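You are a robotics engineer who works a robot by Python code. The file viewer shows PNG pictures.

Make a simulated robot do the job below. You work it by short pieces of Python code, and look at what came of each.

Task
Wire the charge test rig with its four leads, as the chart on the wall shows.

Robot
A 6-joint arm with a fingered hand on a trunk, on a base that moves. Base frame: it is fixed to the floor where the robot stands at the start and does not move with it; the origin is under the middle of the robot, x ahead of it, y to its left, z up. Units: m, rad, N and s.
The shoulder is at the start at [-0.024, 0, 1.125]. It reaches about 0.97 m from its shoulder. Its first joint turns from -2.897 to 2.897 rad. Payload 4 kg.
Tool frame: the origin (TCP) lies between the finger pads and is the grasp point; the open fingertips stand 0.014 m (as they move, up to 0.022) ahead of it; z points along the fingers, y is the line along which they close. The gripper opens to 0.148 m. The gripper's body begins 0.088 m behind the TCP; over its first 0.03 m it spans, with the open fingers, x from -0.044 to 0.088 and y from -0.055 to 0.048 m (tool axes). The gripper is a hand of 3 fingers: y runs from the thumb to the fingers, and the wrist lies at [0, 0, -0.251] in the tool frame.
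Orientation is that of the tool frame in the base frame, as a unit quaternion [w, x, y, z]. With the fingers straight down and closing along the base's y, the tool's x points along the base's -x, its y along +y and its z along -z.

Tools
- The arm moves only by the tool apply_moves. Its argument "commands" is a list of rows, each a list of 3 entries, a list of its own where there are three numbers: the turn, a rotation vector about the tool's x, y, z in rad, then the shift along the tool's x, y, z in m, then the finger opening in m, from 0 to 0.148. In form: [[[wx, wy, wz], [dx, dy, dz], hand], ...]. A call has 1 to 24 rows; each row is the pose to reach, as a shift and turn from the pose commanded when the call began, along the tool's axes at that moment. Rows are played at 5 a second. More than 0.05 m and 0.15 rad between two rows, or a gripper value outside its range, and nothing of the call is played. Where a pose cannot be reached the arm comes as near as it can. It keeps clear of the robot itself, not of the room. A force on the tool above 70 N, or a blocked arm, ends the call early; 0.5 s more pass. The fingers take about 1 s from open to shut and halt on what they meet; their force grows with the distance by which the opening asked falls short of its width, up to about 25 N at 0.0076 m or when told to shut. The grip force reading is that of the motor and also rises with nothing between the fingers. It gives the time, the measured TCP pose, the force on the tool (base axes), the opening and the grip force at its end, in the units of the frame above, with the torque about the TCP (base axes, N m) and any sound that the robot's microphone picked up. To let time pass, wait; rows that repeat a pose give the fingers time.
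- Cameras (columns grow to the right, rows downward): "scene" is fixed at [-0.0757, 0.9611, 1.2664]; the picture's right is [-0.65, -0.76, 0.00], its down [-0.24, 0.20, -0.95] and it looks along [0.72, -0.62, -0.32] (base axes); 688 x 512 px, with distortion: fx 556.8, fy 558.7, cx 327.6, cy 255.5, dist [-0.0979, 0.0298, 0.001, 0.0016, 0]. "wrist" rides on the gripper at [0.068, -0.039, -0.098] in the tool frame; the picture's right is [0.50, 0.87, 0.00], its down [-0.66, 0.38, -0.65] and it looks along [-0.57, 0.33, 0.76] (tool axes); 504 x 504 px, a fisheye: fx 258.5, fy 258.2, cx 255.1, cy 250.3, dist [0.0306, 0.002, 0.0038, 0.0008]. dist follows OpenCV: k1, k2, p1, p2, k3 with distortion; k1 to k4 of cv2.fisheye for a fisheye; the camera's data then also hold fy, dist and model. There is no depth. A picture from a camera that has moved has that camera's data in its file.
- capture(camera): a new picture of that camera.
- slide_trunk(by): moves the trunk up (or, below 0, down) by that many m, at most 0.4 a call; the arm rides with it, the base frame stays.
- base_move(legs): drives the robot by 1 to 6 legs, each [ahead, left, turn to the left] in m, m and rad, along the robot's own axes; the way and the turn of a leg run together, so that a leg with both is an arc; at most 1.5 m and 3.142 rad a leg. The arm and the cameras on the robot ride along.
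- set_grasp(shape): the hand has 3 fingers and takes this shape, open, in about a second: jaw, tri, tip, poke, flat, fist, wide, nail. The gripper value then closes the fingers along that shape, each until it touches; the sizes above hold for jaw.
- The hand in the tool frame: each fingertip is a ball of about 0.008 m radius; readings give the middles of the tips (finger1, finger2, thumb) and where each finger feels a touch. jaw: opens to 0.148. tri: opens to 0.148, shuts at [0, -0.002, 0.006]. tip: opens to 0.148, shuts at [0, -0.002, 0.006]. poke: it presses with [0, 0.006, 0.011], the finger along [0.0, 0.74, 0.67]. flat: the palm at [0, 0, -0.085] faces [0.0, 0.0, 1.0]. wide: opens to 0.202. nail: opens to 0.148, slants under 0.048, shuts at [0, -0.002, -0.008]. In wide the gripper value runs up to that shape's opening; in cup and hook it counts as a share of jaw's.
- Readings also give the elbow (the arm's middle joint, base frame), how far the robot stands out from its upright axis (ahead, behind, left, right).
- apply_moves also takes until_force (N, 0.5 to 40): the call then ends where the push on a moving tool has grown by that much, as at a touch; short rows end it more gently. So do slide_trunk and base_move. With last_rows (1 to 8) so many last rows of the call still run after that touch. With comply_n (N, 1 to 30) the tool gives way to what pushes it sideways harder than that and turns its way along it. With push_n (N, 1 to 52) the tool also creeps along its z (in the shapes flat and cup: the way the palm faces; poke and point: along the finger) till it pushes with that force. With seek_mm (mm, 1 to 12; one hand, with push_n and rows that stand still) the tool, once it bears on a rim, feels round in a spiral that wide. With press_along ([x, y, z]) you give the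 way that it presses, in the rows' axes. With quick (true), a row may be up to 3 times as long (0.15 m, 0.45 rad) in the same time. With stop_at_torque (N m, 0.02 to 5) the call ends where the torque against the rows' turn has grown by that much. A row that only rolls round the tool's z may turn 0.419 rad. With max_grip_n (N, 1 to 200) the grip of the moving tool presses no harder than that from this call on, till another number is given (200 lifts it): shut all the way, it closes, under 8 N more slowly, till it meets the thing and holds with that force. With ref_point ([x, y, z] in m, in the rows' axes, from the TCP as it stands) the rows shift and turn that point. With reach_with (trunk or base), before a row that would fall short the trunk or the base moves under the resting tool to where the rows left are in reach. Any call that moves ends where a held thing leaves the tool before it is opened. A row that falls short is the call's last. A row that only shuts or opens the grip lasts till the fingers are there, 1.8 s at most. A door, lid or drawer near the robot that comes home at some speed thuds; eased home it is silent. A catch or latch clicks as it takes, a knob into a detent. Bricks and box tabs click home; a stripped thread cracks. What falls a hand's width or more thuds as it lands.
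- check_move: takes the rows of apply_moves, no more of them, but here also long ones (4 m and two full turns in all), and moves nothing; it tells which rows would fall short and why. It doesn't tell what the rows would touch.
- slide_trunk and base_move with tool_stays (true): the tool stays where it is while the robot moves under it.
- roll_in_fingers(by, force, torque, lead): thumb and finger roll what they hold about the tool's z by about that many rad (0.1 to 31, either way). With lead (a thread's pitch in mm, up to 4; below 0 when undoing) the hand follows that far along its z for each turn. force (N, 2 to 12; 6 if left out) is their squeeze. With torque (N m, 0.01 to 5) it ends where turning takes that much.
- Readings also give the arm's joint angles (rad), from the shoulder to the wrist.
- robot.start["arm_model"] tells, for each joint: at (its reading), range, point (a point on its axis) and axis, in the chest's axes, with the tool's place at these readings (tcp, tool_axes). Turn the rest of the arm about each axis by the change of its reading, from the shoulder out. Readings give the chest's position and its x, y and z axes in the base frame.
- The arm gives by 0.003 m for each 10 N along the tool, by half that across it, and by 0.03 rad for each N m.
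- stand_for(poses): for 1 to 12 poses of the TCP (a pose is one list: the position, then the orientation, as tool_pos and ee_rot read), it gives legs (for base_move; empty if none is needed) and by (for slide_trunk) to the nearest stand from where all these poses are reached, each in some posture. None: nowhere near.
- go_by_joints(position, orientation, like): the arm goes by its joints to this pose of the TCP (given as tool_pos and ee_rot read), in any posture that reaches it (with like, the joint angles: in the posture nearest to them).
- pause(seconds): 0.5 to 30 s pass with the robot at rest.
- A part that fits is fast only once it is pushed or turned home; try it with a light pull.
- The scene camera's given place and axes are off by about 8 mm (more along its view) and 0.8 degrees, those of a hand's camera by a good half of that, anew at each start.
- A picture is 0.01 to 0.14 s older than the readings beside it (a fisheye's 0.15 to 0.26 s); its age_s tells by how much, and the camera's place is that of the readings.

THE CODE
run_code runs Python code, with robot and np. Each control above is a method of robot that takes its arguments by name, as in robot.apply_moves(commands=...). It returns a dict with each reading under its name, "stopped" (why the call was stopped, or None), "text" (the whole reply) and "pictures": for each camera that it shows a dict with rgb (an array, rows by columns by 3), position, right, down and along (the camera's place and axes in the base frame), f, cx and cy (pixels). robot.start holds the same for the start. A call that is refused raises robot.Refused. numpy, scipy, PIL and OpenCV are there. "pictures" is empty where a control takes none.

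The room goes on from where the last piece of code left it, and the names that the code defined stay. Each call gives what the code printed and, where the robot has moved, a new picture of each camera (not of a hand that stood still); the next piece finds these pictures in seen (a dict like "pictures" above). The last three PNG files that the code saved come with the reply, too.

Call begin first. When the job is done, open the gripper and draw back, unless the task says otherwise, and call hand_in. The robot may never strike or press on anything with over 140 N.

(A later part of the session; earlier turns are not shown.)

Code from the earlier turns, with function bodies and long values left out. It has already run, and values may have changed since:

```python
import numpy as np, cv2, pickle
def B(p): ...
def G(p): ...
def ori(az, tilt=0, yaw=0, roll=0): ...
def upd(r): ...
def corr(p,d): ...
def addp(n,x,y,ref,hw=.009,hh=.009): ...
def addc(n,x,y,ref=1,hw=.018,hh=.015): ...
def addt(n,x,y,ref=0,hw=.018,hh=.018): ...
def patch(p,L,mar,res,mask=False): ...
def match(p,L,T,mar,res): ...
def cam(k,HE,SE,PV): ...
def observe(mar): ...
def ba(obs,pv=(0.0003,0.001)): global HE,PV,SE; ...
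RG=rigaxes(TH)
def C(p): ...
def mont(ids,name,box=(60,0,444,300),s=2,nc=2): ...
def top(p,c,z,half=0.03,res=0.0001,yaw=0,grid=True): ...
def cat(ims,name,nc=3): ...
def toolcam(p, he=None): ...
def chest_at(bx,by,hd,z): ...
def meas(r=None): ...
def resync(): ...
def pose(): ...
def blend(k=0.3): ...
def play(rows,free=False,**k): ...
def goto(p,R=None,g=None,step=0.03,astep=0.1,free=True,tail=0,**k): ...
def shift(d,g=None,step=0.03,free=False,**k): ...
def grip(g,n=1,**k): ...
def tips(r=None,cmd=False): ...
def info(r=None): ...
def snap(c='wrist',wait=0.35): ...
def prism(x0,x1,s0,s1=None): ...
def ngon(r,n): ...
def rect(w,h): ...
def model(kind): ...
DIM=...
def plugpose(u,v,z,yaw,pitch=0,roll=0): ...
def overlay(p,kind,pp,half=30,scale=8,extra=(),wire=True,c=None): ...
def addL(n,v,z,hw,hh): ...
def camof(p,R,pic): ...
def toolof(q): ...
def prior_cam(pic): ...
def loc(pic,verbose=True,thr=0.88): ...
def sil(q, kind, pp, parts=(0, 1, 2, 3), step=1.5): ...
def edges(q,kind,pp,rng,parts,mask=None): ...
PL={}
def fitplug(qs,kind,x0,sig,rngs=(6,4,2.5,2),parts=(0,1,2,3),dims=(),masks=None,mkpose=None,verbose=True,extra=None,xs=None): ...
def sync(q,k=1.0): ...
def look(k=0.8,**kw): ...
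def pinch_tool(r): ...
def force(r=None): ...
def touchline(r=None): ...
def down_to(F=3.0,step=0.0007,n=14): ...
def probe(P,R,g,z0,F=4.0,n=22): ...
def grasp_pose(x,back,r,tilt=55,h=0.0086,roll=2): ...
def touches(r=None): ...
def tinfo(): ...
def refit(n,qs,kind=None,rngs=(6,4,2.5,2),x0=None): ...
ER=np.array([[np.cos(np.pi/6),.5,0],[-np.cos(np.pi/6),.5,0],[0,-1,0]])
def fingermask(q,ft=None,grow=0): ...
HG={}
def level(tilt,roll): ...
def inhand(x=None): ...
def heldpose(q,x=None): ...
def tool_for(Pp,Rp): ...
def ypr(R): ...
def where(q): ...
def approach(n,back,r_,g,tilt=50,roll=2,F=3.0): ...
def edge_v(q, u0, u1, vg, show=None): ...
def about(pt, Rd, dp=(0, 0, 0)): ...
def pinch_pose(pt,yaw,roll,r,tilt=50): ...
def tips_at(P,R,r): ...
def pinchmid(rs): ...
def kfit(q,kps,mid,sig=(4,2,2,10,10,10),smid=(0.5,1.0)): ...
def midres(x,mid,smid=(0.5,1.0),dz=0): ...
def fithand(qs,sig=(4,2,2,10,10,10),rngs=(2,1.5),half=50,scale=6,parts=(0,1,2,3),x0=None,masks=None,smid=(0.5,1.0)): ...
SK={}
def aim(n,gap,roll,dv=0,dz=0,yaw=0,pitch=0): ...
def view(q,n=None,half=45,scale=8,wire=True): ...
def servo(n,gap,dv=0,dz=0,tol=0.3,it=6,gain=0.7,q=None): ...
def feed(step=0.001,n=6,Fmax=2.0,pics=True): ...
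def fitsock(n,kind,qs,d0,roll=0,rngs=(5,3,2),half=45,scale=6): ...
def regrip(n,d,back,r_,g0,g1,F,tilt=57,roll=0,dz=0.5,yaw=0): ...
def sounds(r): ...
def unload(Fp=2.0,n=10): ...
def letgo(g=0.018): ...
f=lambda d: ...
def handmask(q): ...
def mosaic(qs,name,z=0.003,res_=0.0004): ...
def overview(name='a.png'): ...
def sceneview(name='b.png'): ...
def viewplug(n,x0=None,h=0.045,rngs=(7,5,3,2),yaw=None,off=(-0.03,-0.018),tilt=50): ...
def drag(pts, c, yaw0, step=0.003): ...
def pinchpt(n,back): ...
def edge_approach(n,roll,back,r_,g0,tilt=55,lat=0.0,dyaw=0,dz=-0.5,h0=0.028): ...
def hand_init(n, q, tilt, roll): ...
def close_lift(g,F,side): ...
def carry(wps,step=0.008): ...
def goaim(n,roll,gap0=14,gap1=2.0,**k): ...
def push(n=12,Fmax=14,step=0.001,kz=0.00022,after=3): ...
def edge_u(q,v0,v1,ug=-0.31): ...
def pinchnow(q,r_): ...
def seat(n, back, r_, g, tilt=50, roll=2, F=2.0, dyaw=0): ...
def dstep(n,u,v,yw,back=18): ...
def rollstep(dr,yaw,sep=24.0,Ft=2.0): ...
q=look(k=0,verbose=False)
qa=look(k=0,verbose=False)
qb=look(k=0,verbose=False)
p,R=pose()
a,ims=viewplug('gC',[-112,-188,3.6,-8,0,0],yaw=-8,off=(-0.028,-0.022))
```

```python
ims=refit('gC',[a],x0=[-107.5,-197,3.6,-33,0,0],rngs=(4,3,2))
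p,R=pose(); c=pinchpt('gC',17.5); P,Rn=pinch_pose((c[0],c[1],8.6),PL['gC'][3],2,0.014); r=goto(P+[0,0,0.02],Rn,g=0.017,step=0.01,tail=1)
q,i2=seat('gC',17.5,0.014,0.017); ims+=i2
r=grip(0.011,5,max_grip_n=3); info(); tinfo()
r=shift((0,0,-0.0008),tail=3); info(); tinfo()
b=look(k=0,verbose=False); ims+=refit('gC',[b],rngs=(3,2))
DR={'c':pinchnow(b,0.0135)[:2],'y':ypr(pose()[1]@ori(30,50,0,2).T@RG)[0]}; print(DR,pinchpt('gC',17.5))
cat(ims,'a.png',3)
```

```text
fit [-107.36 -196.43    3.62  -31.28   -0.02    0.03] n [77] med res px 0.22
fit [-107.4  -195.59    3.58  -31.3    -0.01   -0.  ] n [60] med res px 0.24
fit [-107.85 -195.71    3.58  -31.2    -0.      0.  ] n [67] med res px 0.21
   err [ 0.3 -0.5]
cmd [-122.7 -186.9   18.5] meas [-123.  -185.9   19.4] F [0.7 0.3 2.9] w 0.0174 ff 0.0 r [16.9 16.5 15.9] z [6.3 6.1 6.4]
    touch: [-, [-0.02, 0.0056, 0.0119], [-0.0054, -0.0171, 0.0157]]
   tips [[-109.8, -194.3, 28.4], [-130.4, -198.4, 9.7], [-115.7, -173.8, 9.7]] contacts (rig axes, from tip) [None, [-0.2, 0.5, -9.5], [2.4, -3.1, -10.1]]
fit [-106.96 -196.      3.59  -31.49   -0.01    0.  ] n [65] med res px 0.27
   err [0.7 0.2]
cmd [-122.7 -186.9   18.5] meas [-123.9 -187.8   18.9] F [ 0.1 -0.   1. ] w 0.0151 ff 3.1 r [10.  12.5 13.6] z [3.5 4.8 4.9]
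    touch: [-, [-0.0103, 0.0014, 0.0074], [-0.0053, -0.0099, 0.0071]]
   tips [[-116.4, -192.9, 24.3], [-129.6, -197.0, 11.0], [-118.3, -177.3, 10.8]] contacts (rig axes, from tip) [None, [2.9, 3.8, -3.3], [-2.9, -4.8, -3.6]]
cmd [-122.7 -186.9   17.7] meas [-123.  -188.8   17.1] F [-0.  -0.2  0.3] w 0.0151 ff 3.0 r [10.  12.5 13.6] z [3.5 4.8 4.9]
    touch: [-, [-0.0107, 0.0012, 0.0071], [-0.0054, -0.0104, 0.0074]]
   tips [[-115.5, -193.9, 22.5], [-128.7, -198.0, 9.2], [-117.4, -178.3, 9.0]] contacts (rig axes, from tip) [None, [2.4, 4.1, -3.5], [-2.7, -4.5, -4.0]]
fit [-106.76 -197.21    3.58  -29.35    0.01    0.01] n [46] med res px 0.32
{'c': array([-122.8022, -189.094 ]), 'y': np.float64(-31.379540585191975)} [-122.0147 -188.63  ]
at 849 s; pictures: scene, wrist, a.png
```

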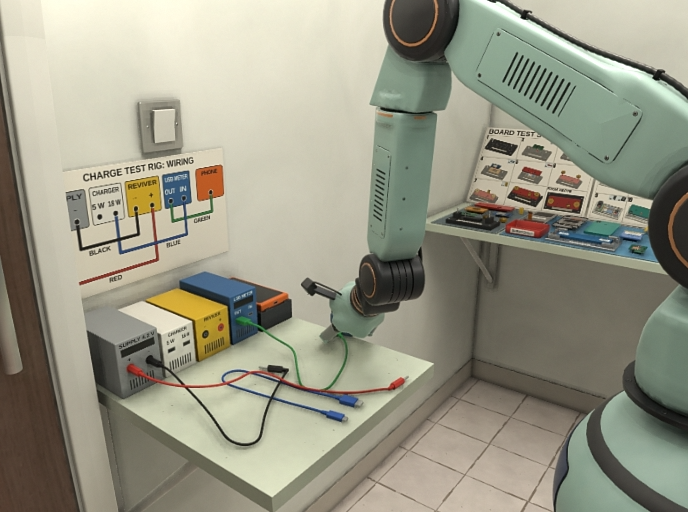

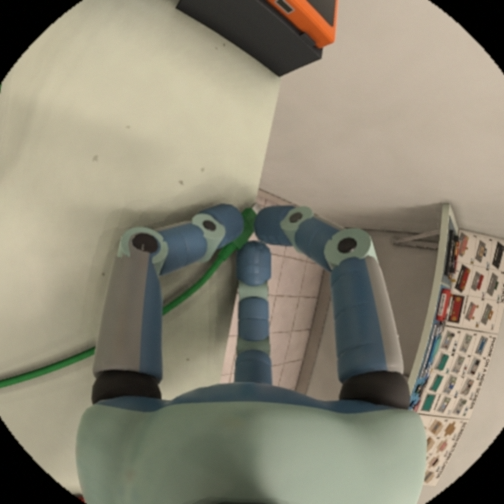

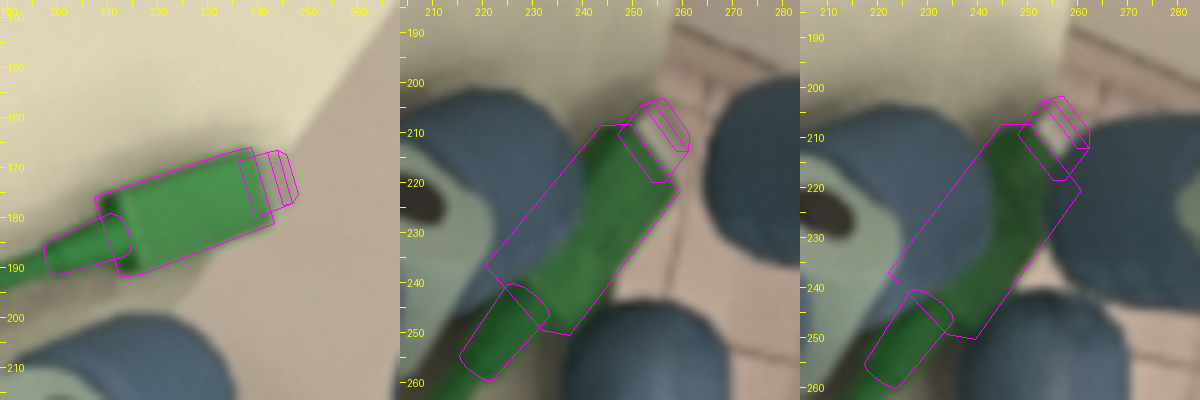

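```python
r=shift((0,0,-0.0007),tail=3); info(); ims=[]
for w in [(-123,-192,-12),(-121,-195.5,5)]:
    q,i2=dstep('gC',*w,back=18); ims+=i2
ev=edge_v(q,-0.08,-0.045,-0.2); print(ev, 'axis v at pinch', pinchpt('gC',18))
cat(ims,'a.png',2)
```

```text
cmd [-122.7 -186.9   17. ] meas [-123.  -188.7   16.8] F [ 0.4 -0.2  2.3] w 0.0146 ff 2.9 r [10.  12.5 13.6] z [3.5 4.8 4.9]
    touch: [-, [-0.0104, 0.0006, 0.007], [-0.0051, -0.0121, 0.0107]]
drag (-123, -192, -12) F [-0.6  0.1  2.3] ff 2.8 [10.  12.5 13.6] [0, 1, 1]
fit [-106.47 -193.31    3.57  -15.61   -0.      0.  ] n [44] med res px 0.29
   tips [[-115.6, -191.6, 23.1], [-126.7, -199.5, 9.1], [-122.6, -177.4, 9.6]] contacts (rig axes, from tip) [None, [1.0, 5.0, -2.2], [-0.1, -5.0, -3.9]]
   shoulder from pinch [17.7  1.4] lag -3.6
drag (-121, -195.5, 5) F [-0.4  0.4  2.8] ff 3.3 [10.  12.5 13.6] [0, 1, 1]
fit [-103.37 -192.87    3.57   -2.1    -0.     -0.  ] n [44] med res px 0.30
   tips [[-112.0, -192.5, 23.1], [-120.3, -203.3, 9.1], [-122.9, -181.1, 9.6]] contacts (rig axes, from tip) [None, [-0.8, 5.5, -2.8], [0.3, -3.3, -4.6]]
   shoulder from pinch [17.9  0.9] lag -7.1
[-198.2 -198.3 -198.4 -198.5] axis v at pinch [-121.3535 -192.2064]
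at 854 s; pictures: scene, wrist, a.png
```

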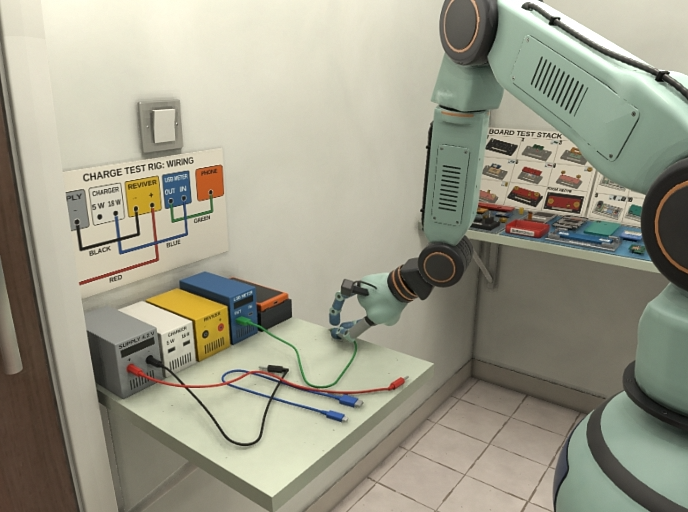

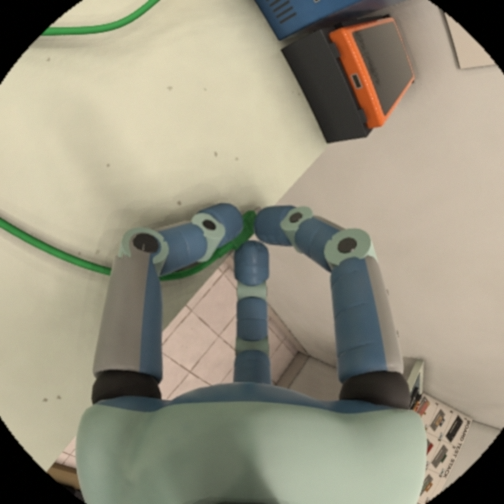

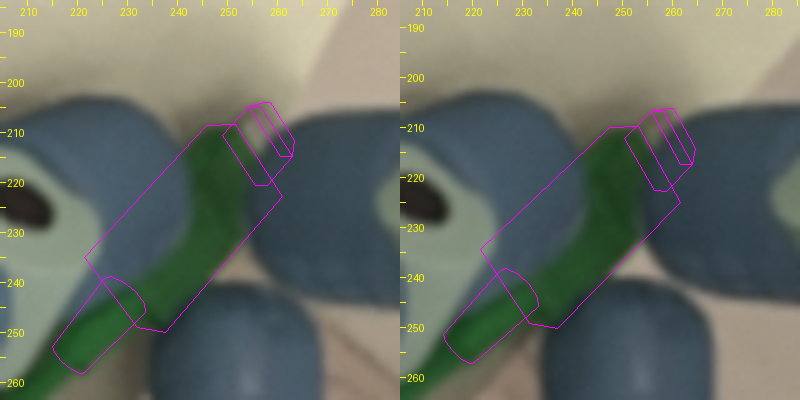

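```python
def inside(n,q,back=18):
    im=refit(n,[q],rngs=(3,2)); ev=np.median(edge_v(q,-0.08,-0.045,-0.2)); d=pinchpt(n,back)[1]-ev; print('   inside by %.1f'%d); return d,im
r=shift((0,-0.003,0),step=0.0015,tail=3); q=look(k=0,verbose=False); PL['gC'][1]-=3; d,ims=inside('gC',q)
r=grip(0.011,3,max_grip_n=1.5)
for i in range(4):
    q=rollstep(4,0,Ft=3.0)
    if abs(force()[2])>7: break
d,i2=inside('gC',q); ims+=i2
cat(ims,'a.png',2)
```

```text
fit [-102.97 -194.35    3.57   -0.17   -0.01    0.  ] n [43] med res px 0.51
   inside by 4.7
roll 6.0 F [-0.3  0.7  3.4] ff 1.7 [13.2 13.6 13.6]
   tips [[-110.6, -194.2, 23.8], [-122.4, -205.8, 6.9], [-124.5, -182.8, 9.3]] contacts (rig axes, from tip) [None, [1.1, 6.7, -0.0], [1.5, -4.5, -5.1]]
roll 10.0 F [-0.2  0.3  2.7] ff 1.6 [13.2 13.6 14.6]
   tips [[-111.0, -196.8, 24.6], [-122.8, -207.2, 7.0], [-124.5, -183.1, 10.9]] contacts (rig axes, from tip) [None, [0.5, 5.6, 0.5], [0.9, -5.0, -3.7]]
roll 13.3 F [0.4 0.8 3.8] ff 1.4 [13.2 14.3 14.2]
   tips [[-111.6, -199.0, 22.3], [-122.5, -209.4, 4.0], [-125.8, -185.2, 9.0]] contacts (rig axes, from tip) [None, [0.0, 6.1, -0.2], [1.0, -4.5, -3.4]]
roll 15.6 F [0.2 0.  2.6] ff 1.2 [13.2 14.3 14.1]
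   tips [[-111.0, -199.5, 21.2], [-121.9, -208.6, 2.2], [-124.1, -184.5, 8.7]] contacts (rig axes, from tip) [None, [-0.4, 5.6, -0.3], [-0.5, -5.5, -2.7]]
fit [-102.05 -194.58    3.6    -1.62    0.      0.  ] n [14] med res px 0.14
   inside by 5.8
at 861 s; pictures: scene, wrist, a.png
```

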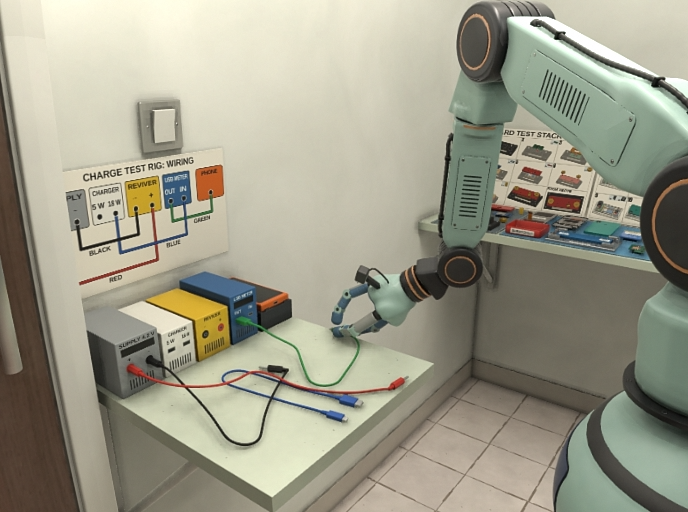

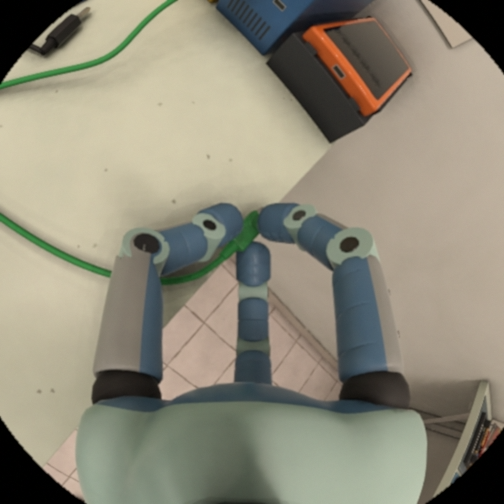

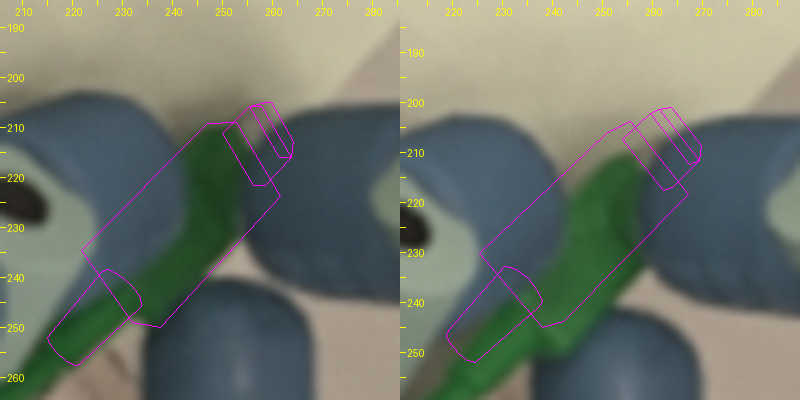

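```python
def inside(n,q,back=18,yaw=None,r_=0.014,rng=(-0.08,-0.045)):
    p=pinchnow(q,r_); yaw=PL[n][3] if yaw is None else yaw; a=np.radians(yaw)
    im=refit(n,[q],x0=[p[0]+back*np.cos(a),p[1]+back*np.sin(a),0,yaw,0,0],rngs=(5,3,2)); ev=np.median(edge_v(q,*rng,-0.2)); d=pinchpt(n,back)[1]-ev
    print('   inside by %.1f'%d,'pinch',p.round(1),'edge %.1f'%ev); return d,im
q=look(k=0); d,ims=inside('gC',q)
cat(ims,'a.png',1)
```

```text
loc 357 1 marks, res 0.00 shift [0. 0. 0.] [0. 0. 0.] tcp [-123.3 -200.1   14.8] cmd [-122.2 -199.1   13.5]
fit [-105.99 -196.62    3.61    0.37    0.01   -0.01] n [54] med res px 0.22
   inside by 3.1 pinch [-123.3 -197.3    6. ] edge -199.8
at 861 s; pictures: a.png
```

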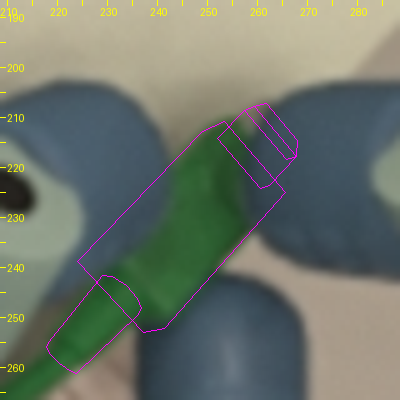

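```python
r=shift((0,-0.0013,0),tail=2); ims=[]
for i in range(4):
    q=rollstep(4,0,Ft=2.5,sep=25)
    if i%2: d,i2=inside('gC',q,back=17.5); ims+=i2
    if abs(force()[2])>7: break
cat(ims,'a.png',2); info()
```

```text
roll 20.0 F [ 0.1 -0.   3.1] ff 0.9 [13.2 14.4 14.5]
   tips [[-112.4, -200.6, 21.4], [-123.4, -208.2, 1.7], [-125.4, -184.2, 10.7]] contacts (rig axes, from tip) [None, [-0.3, 6.3, 1.9], [-0.3, -5.4, -3.0]]
roll 24.6 F [-0.1  0.7  3.4] ff 1.7 [13.2 14.4 14.5]
   tips [[-110.9, -201.3, 19.8], [-121.9, -207.6, -0.4], [-123.9, -184.2, 10.2]] contacts (rig axes, from tip) [None, [-0.7, 6.0, -0.4], [-0.4, -5.6, -3.3]]
fit [-105.2  -195.93    3.62    0.24    0.01    0.  ] n [57] med res px 0.21
   inside by 3.0 pinch [-123.  -197.1    4.7] edge -199.0
roll 28.6 F [ 0.3 -0.   3.7] ff 1.9 [13.2 14.4 15.6]
   tips [[-111.3, -204.3, 18.4], [-122.3, -209.0, -2.3], [-125.0, -185.5, 9.2]] contacts (rig axes, from tip) [None, [-0.2, 6.4, 1.8], [0.6, -5.6, -2.5]]
roll 29.7 F [-0.1  1.   3. ] ff 1.7 [13.2 15.7 15.6]
   tips [[-110.4, -203.8, 17.7], [-122.9, -207.0, -4.3], [-124.2, -184.5, 9.9]] contacts (rig axes, from tip) [None, [1.6, 5.3, 4.6], [-1.0, -4.5, -2.2]]
fit [-104.23 -197.14    3.62    0.68   -0.01   -0.  ] n [57] med res px 0.24
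   inside by 2.7 pinch [-122.7 -198.     2.3] edge -200.0
cmd [-122.2 -202.6   10.6] meas [-122.6 -201.2   11.1] F [-0.1  1.   3. ] w 0.0146 ff 1.7 r [13.2 15.7 15.6] z [4.8 5.1 6.3]
    touch: [-, [-0.0086, 0.0025, 0.0062], [-0.0032, -0.0116, 0.0048]]
at 867 s; pictures: scene, wrist, a.png
```

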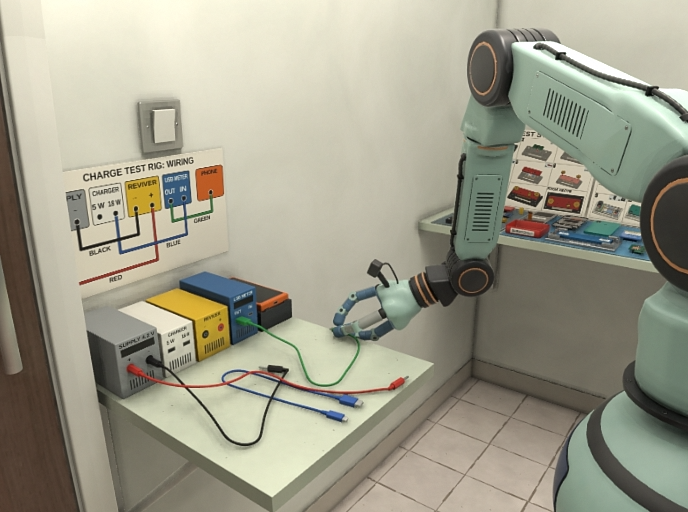

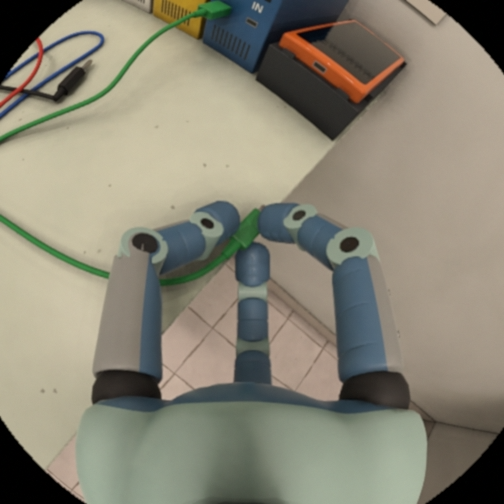

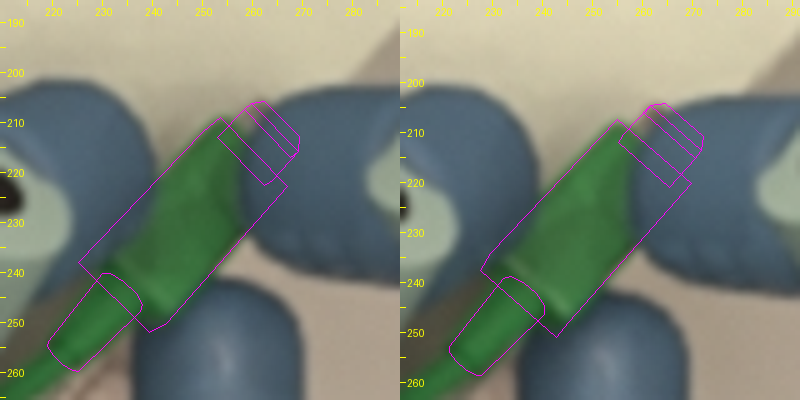

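```python
hand_init('gC',q,50,0)
r=grip(0.008,5,max_grip_n=3.5); info(); tinfo(); qa=look(k=0,verbose=False)
r=shift((0,-0.001,0.005),step=0.0015,tail=2); info(); tinfo(); qb=look(k=0,verbose=False)
ims=fithand([qa],rngs=(3,2,1.5)); ims+=fithand([qb],rngs=(3,2,1.5)); where(qb)
cat(ims,'a.png',2)
```

```text
prior [ 18.6  -0.2  -8.5  -4.6  -0.  -33.7]
cmd [-122.2 -202.6   10.6] meas [-122.7 -201.2   11. ] F [-0.4  0.7  2.2] w 0.0133 ff 3.8 r [10.4 14.4 15.6] z [4.4 6.  6.3]
    touch: [[0.0049, 0.0067, 0.0135], [-0.0089, 0.0031, 0.0057], [-0.0018, -0.0105, 0.0044]]
   tips [[-112.7, -202.5, 16.2], [-120.9, -207.1, -3.3], [-124.3, -184.4, 9.8]] contacts (rig axes, from tip) [[5.5, 1.3, -8.7], [-0.8, 4.7, 3.4], [-0.1, -5.5, -1.0]]
cmd [-122.2 -203.6   15.6] meas [-122.8 -203.5   14.7] F [-0.   0.3  0. ] w 0.013 ff 2.6 r [ 9.6 15.9 13.9] z [3.4 6.4 5.5]
    touch: [-, [-0.0111, 0.0017, 0.0066], [-0.0029, -0.0089, 0.0048]]
   tips [[-114.0, -206.1, 19.0], [-121.5, -209.7, -1.2], [-124.5, -188.6, 13.6]] contacts (rig axes, from tip) [None, [-1.4, 6.4, 2.9], [0.2, -5.0, -2.4]]
fit [ 19.44  -1.33  -9.45  -4.88  -0.27 -38.38] n [59] med res px 0.15
   off the pinch middle (left, up) [0.17 0.06]
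fit [ 19.95  -2.61  -9.6   -5.3    0.6  -40.17] n [50] med res px 0.27
   off the pinch middle (left, up) [ 0.39 -0.34]
   plug shoulder [-103.41 -200.16    5.96] nose [ -96.01 -200.2     5.97] yaw/pitch/roll [-0.3  0.1 -6.4]
at 869 s; pictures: scene, wrist, a.png
```

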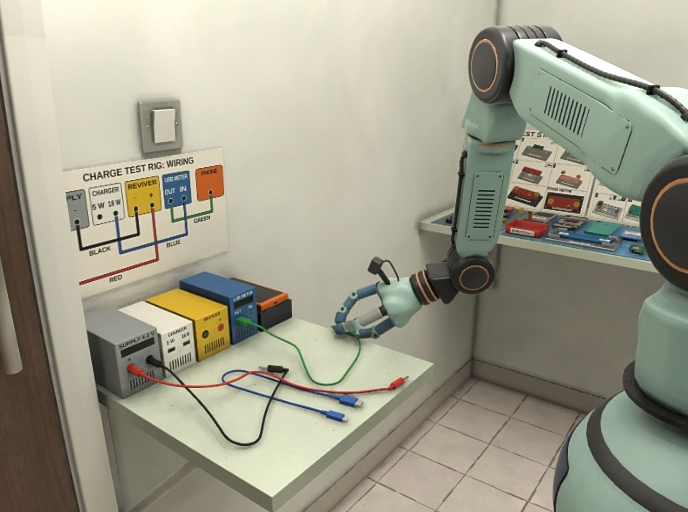

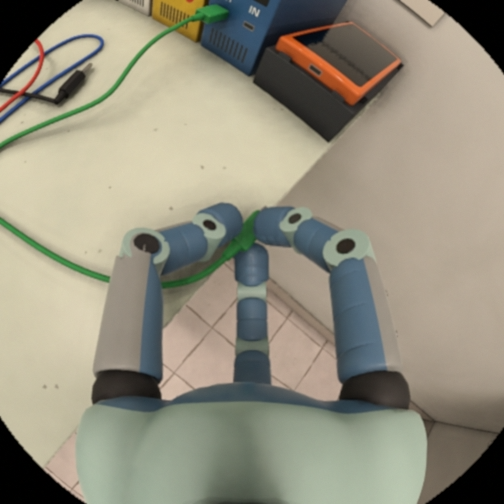

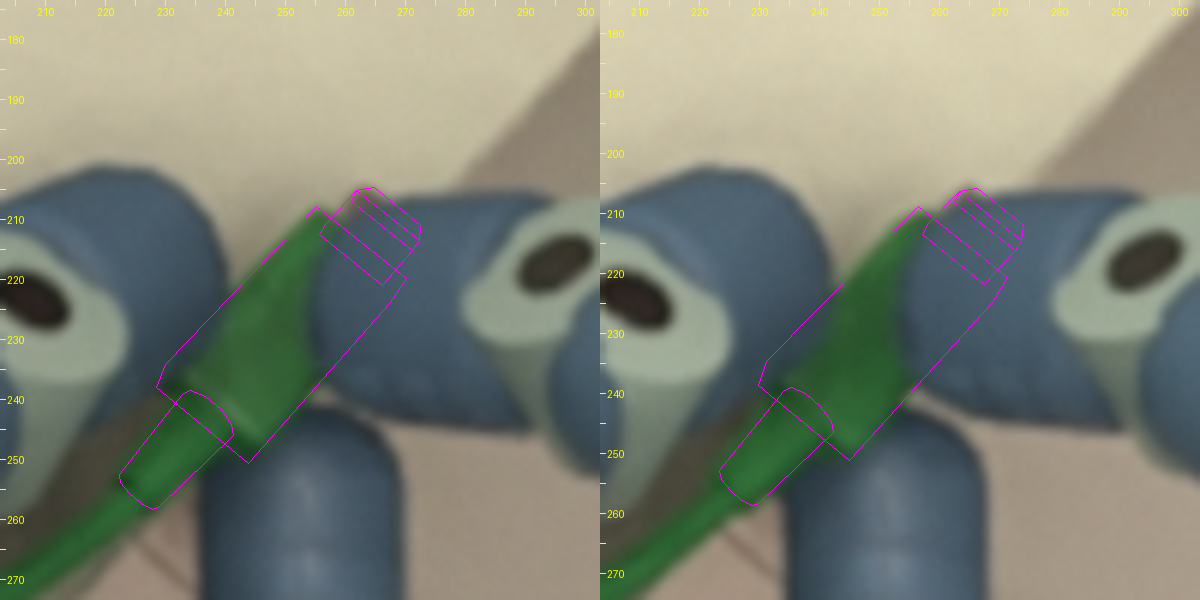

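```python
r=shift((0,0,0.010),step=0.003,tail=1); r=shift((0,0.03,0.002),step=0.005,tail=2); info(); tinfo(); qa=look(k=0.5)
ims=fithand([qa],rngs=(3,2,1.5))
r=upd(robot.pause(seconds=2)); info(); tinfo(); qb=look(k=0)
ims+=fithand([qb],rngs=(3,2,1.5)); where(qb)
cat(ims,'a.png',2)
```

```text
cmd [-122.2 -173.6   27.6] meas [-122.1 -172.6   27.2] F [ 0.5 -1.3  2.8] w 0.0149 ff 3.4 r [10.7 13.8 14.7] z [3.8 4.4 4.8]
    touch: [[0.0041, 0.0046, 0.0079], [-0.0069, 0.0047, 0.0042], [-0.0029, -0.0086, 0.0054]]
   tips [[-112.4, -174.6, 32.7], [-120.2, -180.2, 15.0], [-124.5, -157.3, 26.7]] contacts (rig axes, from tip) [[0.2, 1.6, -6.6], [-0.4, 4.4, 3.5], [1.5, -5.5, -3.5]]
loc 364 7 marks, res 0.12 shift [-0.6  -0.49 -0.07] [-2.2 -0.2 -0.1] tcp [-122.9 -173.7   28.1] cmd [-122.2 -173.6   27.6]
fit [ 19.21  -0.27  -9.94  -0.88  -6.12 -43.8 ] n [55] med res px 0.27
   off the pinch middle (left, up) [ 0.31 -0.47]
cmd [-122.5 -173.6   27.8] meas [-122.  -172.6   27.3] F [ 0.4 -1.   2.9] w 0.0148 ff 3.4 r [ 9.1 13.8 14.7] z [3.9 4.4 4.8]
    touch: [[0.0026, 0.0043, 0.0082], [-0.0073, 0.004, 0.0052], [-0.0031, -0.0093, 0.0053]]
   tips [[-113.2, -174.1, 31.6], [-120.1, -180.2, 15.1], [-124.4, -157.3, 26.8]] contacts (rig axes, from tip) [[0.5, 1.3, -6.8], [-0.1, 5.5, 2.8], [1.0, -4.9, -3.5]]
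loc 365 7 marks, res 0.12 shift [-0.66 -0.38  0.02] [-2.2 -0.3  0.2] tcp [-122.9 -173.6   28.3] cmd [-122.5 -173.6   27.8]
fit [ 18.8   -0.14 -10.06  -0.56  -6.79 -42.76] n [52] med res px 0.21
   off the pinch middle (left, up) [ 0.33 -0.41]
   plug shoulder [-104.18 -166.67   20.65] nose [ -96.86 -165.66   20.22] yaw/pitch/roll [ 7.8 -3.4 -9.3]
at 874 s; pictures: scene, wrist, a.png
```

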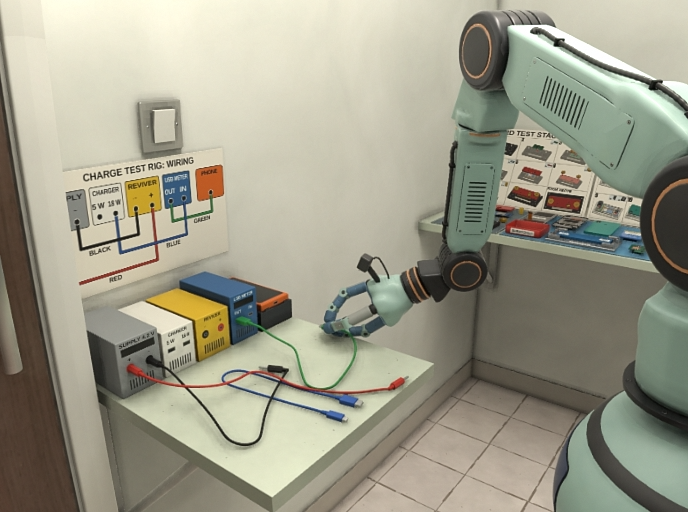

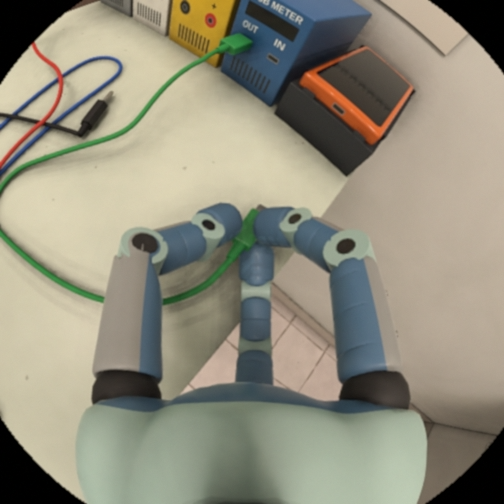

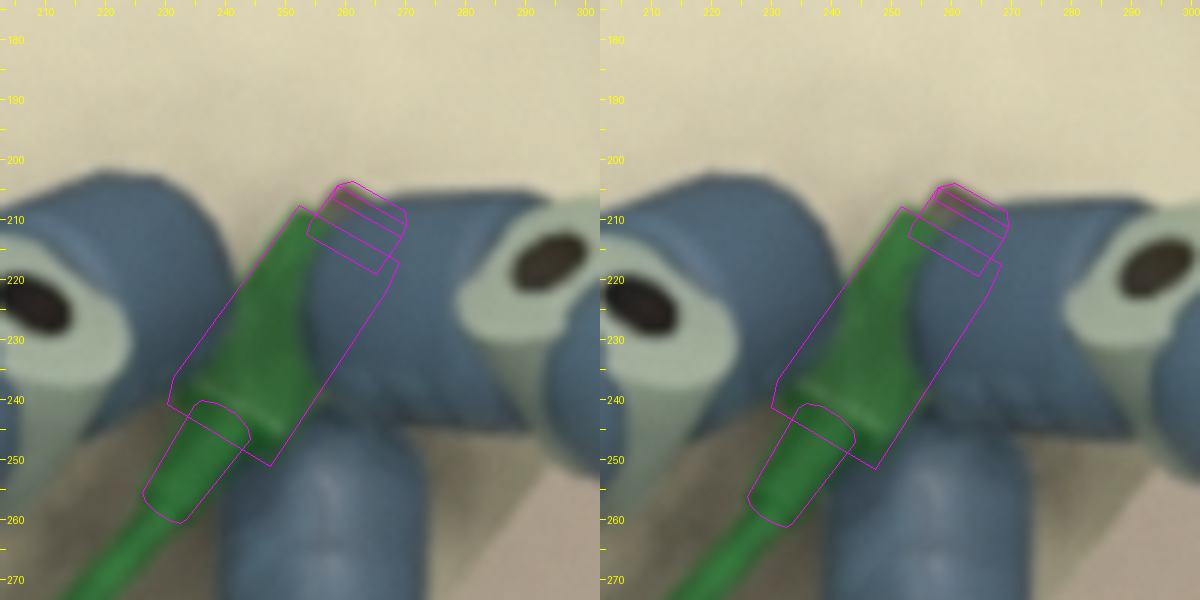

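```python
r=shift((0,0,0.022),step=0.003,tail=2); info(); tinfo(); qa=look(k=0.5)
ims=fithand([qa],rngs=(3,2,1.5))
r=upd(robot.pause(seconds=2)); info(); tinfo(); qb=look(k=0)
ims+=fithand([qb],rngs=(3,2,1.5)); where(qb)
cat(ims,'a.png',2)
```

```text
cmd [-122.5 -173.6   49.8] meas [-123.  -172.5   50.6] F [ 0.5  0.1 -0.2] w 0.0148 ff 2.8 r [ 9.1 15.6 15.7] z [3.9 6.1 5.9]
    touch: [-, [-0.0092, 0.0033, 0.0045], [-0.0024, -0.01, 0.0055]]
   tips [[-114.2, -174.1, 54.8], [-122.0, -178.5, 35.0], [-125.1, -155.9, 49.5]] contacts (rig axes, from tip) [None, [-1.0, 4.0, 5.0], [1.0, -5.5, -2.2]]
loc 366 12 marks, res 0.11 shift [-0.16 -0.5   0.05] [-1.5 -0.9 -1.1] tcp [-122.5 -173.3   49.8] cmd [-122.5 -173.6   49.8]
fit [ 19.23  -1.29  -9.73  -3.27  -1.09 -36.36] n [58] med res px 0.20
   off the pinch middle (left, up) [-0.    0.54]
cmd [-122.5 -173.5   49.8] meas [-122.9 -172.5   50.6] F [-0.   0.1 -0.2] w 0.0149 ff 3.0 r [ 9.1 15.6 15.7] z [3.9 6.1 5.9]
    touch: [-, [-0.0091, 0.0029, 0.0051], [-0.0029, -0.0097, 0.005]]
   tips [[-114.1, -174.1, 54.8], [-121.9, -178.5, 35.0], [-125.0, -155.9, 49.5]] contacts (rig axes, from tip) [None, [-0.7, 4.7, 4.8], [0.5, -6.0, -2.5]]
loc 367 13 marks, res 0.16 shift [-0.23 -0.56  0.06] [-1.2 -1.5 -1. ] tcp [-122.5 -173.4   49.8] cmd [-122.5 -173.5   49.8]
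fit [ 19.16  -1.15  -9.55  -2.79  -0.58 -35.83] n [58] med res px 0.20
   off the pinch middle (left, up) [-0.03  0.54]
   plug shoulder [-103.38 -167.56   42.15] nose [ -95.99 -167.25   42.23] yaw/pitch/roll [ 2.4  0.6 -2.1]
at 878 s; pictures: scene, wrist, a.png
```

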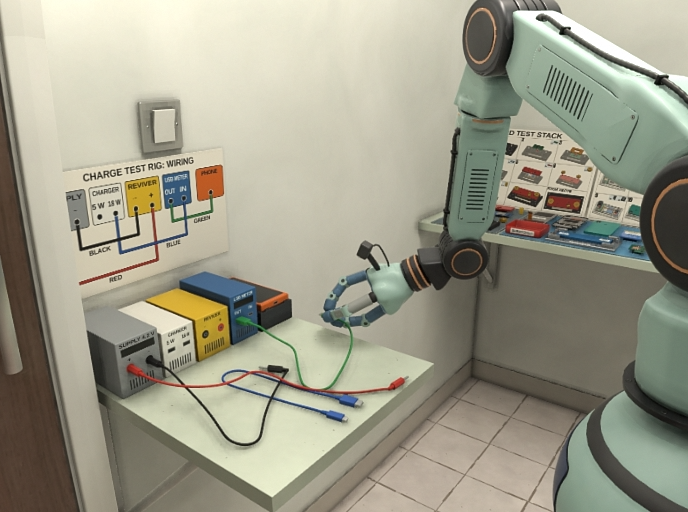

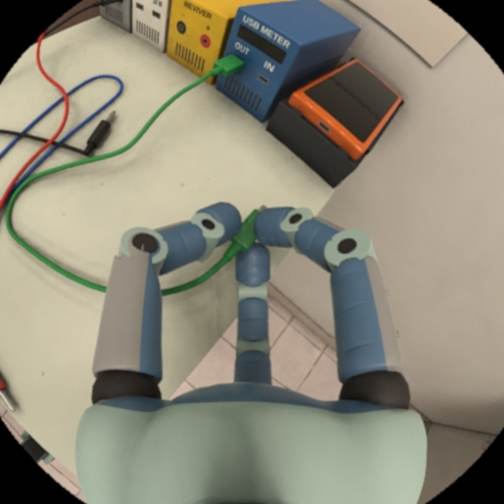

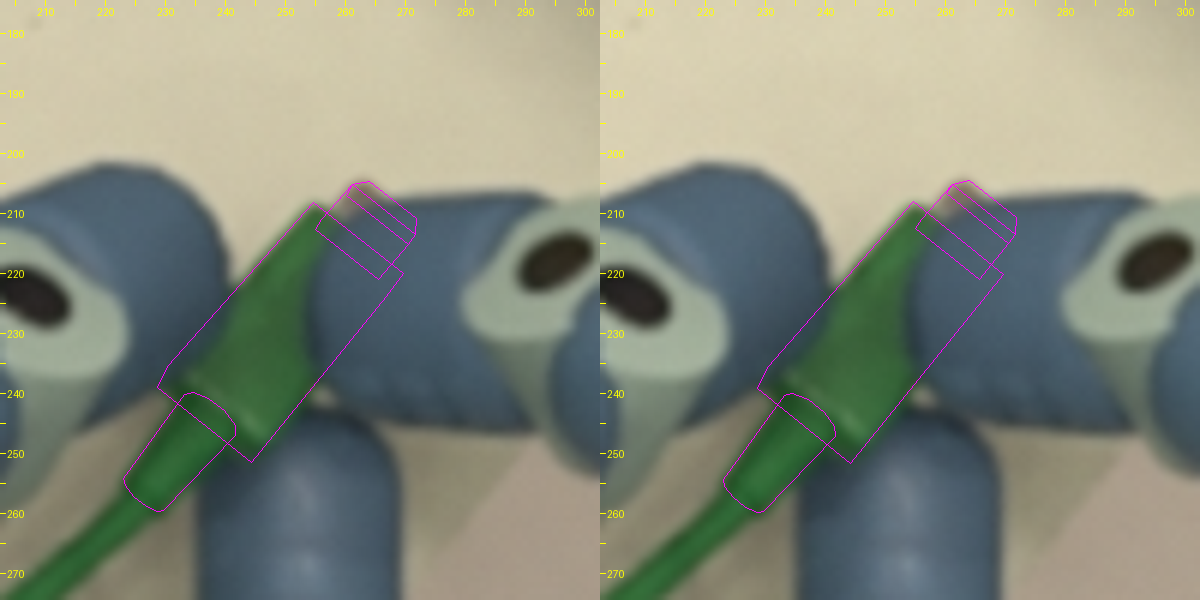

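```python
P,R=aim('PH',45,0,dz=4); r=goto(P,R,step=0.007,astep=0.04,tail=2,free=False); info(); qa=look(k=0.6); qb=look(k=0)
ims=fithand([qa,qb],rngs=(3,2,1.5),half=40,scale=7)[:1]; where(qa)
P,R=aim('PH',16,0,dz=0); r=goto(P,R,step=0.006,astep=0.04,tail=2,free=False); info(); q=look(k=0.6); where(q)
def savg(n=4):
    ss=[C(snap('scene',0.1)) for i in range(n)]; s_=dict(ss[0]); s_['rgb']=np.mean([s['rgb'] for s in ss],0).astype(np.uint8); return s_
s_=savg()
ims+=[view(q,'PH',half=40,scale=7),overlay(s_,'C',heldpose(q),half=20,scale=14,extra=[B(SK['PH'])]),overlay(s_,'C',heldpose(q),half=20,scale=14,wire=False)]
cat(ims,'a.png',2)
```

```text
cmd [ -71.7 -159.7   56.5] meas [ -71.3 -158.1   54.5] F [ 0.5  0.3 -0.2] w 0.0149 ff 3.5 r [ 9.1 15.6 15.7] z [3.9 6.1 5.9]
    touch: [-, [-0.0092, 0.0028, 0.0053], [-0.0031, -0.0107, 0.0053]]
loc 368 17 marks, res 0.14 shift [-0.5  -0.25  0.07] [ 0.2 -1.8  0.7] tcp [ -71.8 -159.1   54.2] cmd [ -71.7 -159.7   56.5]
loc 369 17 marks, res 0.14 shift [-0.49 -0.25  0.07] [ 0.2 -1.8  0.7] tcp [ -71.8 -159.1   54.2] cmd [ -71.8 -159.4   55.1]
fit [ 19.2   -1.29  -9.73  -3.35  -1.63 -36.76] n [60, 60] med res px 0.16
   off the pinch middle (left, up) [0.02 0.72]
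   plug shoulder [ -52.47 -153.73   46.4 ] nose [ -45.07 -153.68   46.28] yaw/pitch/roll [ 0.4 -0.9 -0.7]
cmd [ -42.9 -159.8   52.3] meas [ -43.3 -159.8   54.6] F [-0.1 -0.1 -0.4] w 0.0149 ff 2.9 r [ 9.1 15.6 15.7] z [3.9 6.1 5.9]
    touch: [-, [-0.0091, 0.0025, 0.0055], [-0.0023, -0.0108, 0.0057]]
loc 370 16 marks, res 0.14 shift [-0.3  -0.25 -0.86] [-1.7 -2.7  0.3] tcp [ -43.5 -160.3   53.3] cmd [ -42.9 -159.8   52.3]
   plug shoulder [ -23.96 -155.01   45.82] nose [ -16.56 -155.02   45.8 ] yaw/pitch/roll [-0.1 -0.1 -0.1]
at 882 s; pictures: scene, wrist, a.png
```

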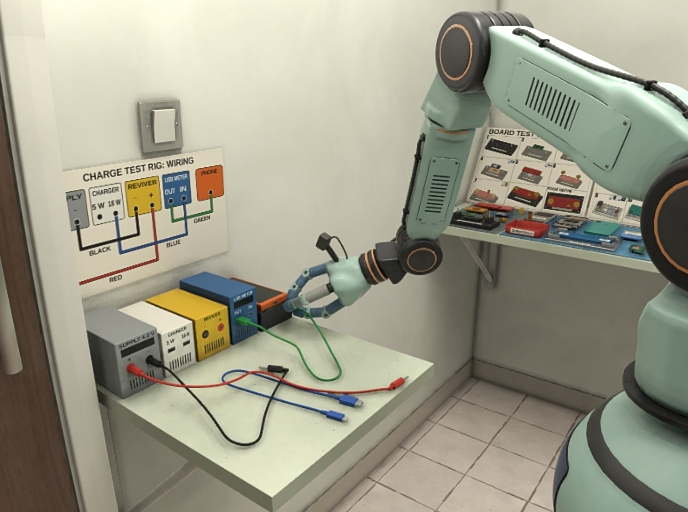

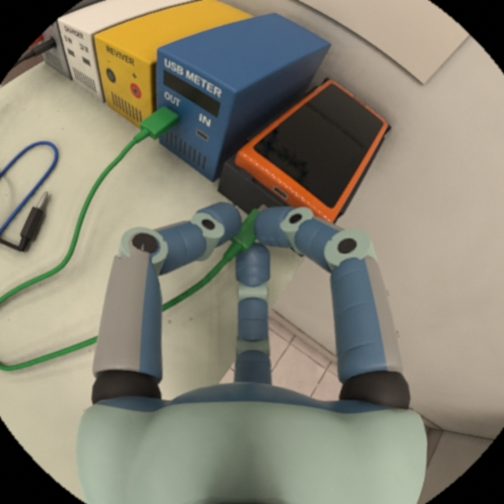

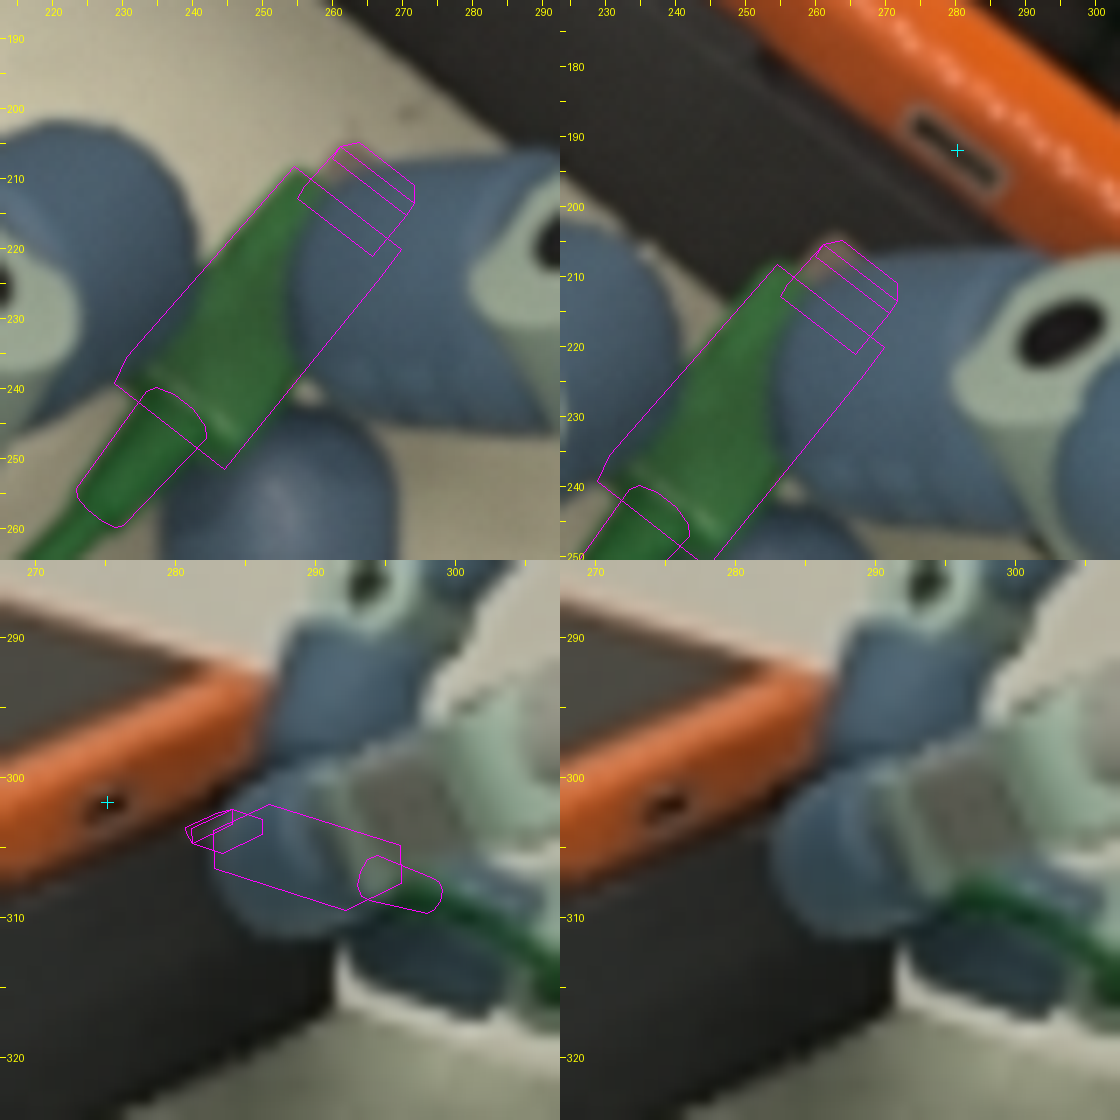

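```python
P,R=aim('PH',5,0,dz=0); r=goto(P,R,step=0.003,tail=2,free=False)
q=servo('PH',2.0,tol=0.25,it=7); info()
ims=[view(q,'PH',half=30,scale=9),view(q,None,half=30,scale=9,wire=False)]
cat(ims,'a.png',2)
```

```text
err [ 2.69  1.3  -0.13] [-0.1 -0.2 -0.1]
   err [ 1.2  -0.16 -0.19] [-0.1 -0.2 -0.1]
   err [-0.18  0.11 -0.01] [-0.1 -0.2 -0.1]
cmd [ -29.2 -159.    52. ] meas [ -27.6 -157.5   52.1] F [-0.3 -0.  -0.1] w 0.0149 ff 3.1 r [ 9.1 15.6 15.7] z [3.9 6.1 5.9]
    touch: [-, [-0.0085, 0.0036, 0.0054], [-0.0027, -0.0106, 0.0053]]
at 885 s; pictures: scene, wrist, a.png
```

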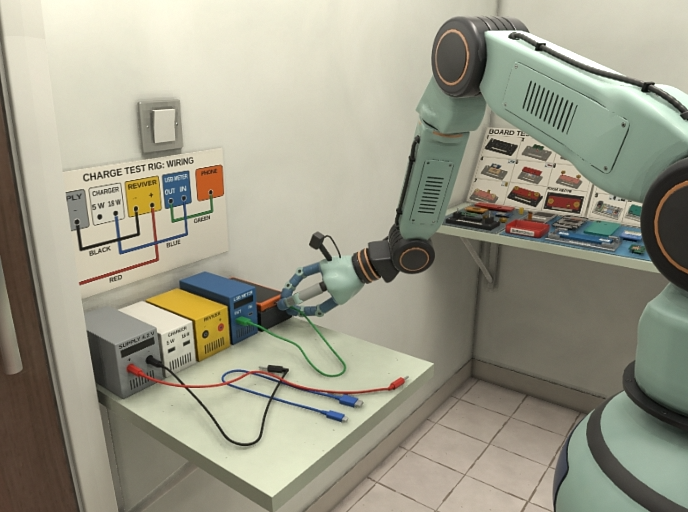

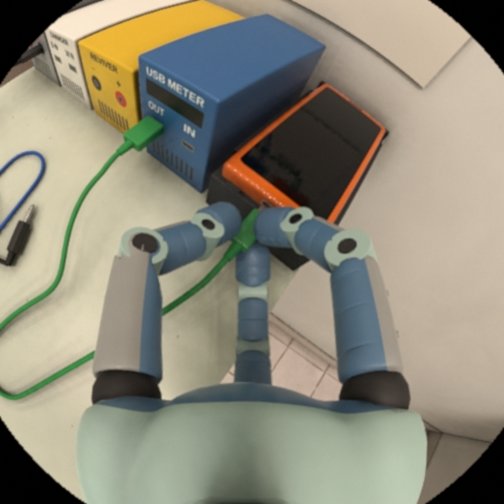

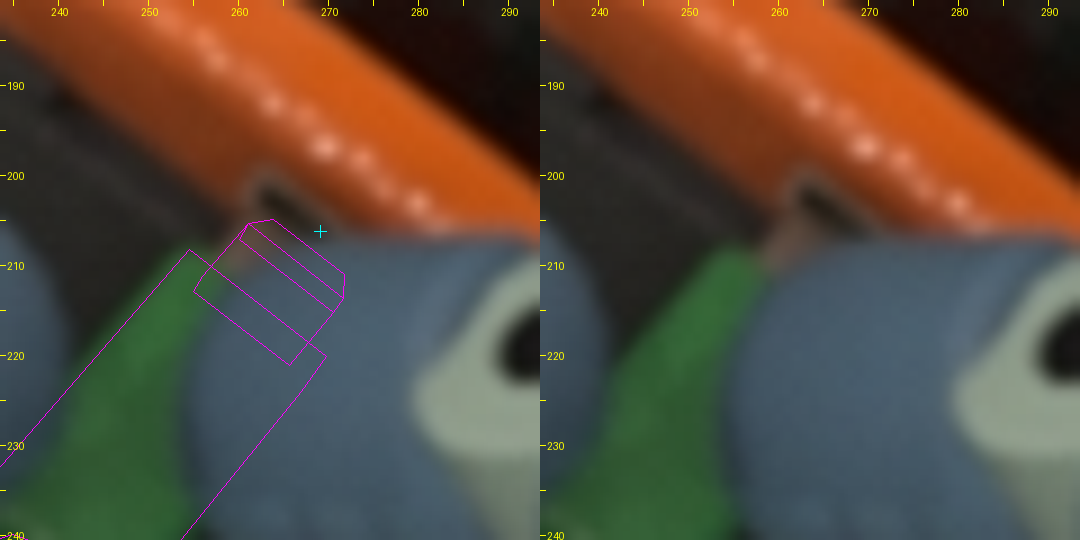

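```python
def feed2(n,step=0.0008,N=8,Fmax=2.0,dv=0,dz=0,q=None,gain=0.5):
    out=[]
    for i in range(N):
        q=q or look(k=0,verbose=False); P,R=heldpose(q); nose=G(P+R[:,0]*DIM[HG['kind']]['T']/1000)
        e=SK[n]+np.array([0,dv,dz])/1000-nose; e=np.clip(e*gain,-0.0004,0.0004)
        r=shift((step,e[1],e[2]),tail=3); f=force(); q=look(k=0,verbose=False); out.append(q)
        P,R=heldpose(q); nose=G(P+R[:,0]*DIM[HG['kind']]['T']/1000); ft=np.array(r['fingertips'])
        print('nose-socket',((nose-SK[n])*1000).round(1),'F',f.round(1),'ff',r['finger_force'],'r',((ft*ER).sum(1)*1000).round(1),[int(t is not None) for t in touches()],sounds(r))
        if -f[0]>Fmax or np.hypot(f[1],f[2])>Fmax*1.5 or r['stopped']: break
    return out
o=feed2('PH',N=7,Fmax=1.8,q=q); q=o[-1]
cat([view(q,'PH',half=30,scale=9),view(q,None,half=30,scale=9,wire=False)],'a.png',2)
```

```text
nose-socket [-1.3 -1.1  0.2] F [ 0.2  0.2 -0.1] ff 2.6 r [ 9.1 15.6 15.7] [0, 1, 1] []
nose-socket [-0.4 -0.3 -0.1] F [-0.   0.  -0.1] ff 3.0 r [ 9.1 15.6 15.7] [0, 1, 1] []
nose-socket [-0.1  0.1  0.2] F [-0.8 -0.4 -0.1] ff 2.9 r [ 9.1 15.1 15.7] [0, 1, 1] []
nose-socket [ 1.1 -0.1  0.2] F [-1.3 -0.1 -0.2] ff 3.0 r [ 9.1 15.1 15.7] [0, 1, 1] []
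nose-socket [ 1.9 -0.2 -0.7] F [-2.2 -0.1 -0.1] ff 3.1 r [ 9.1 14.9 15.7] [0, 1, 1] []
at 889 s; pictures: scene, wrist, a.png
```

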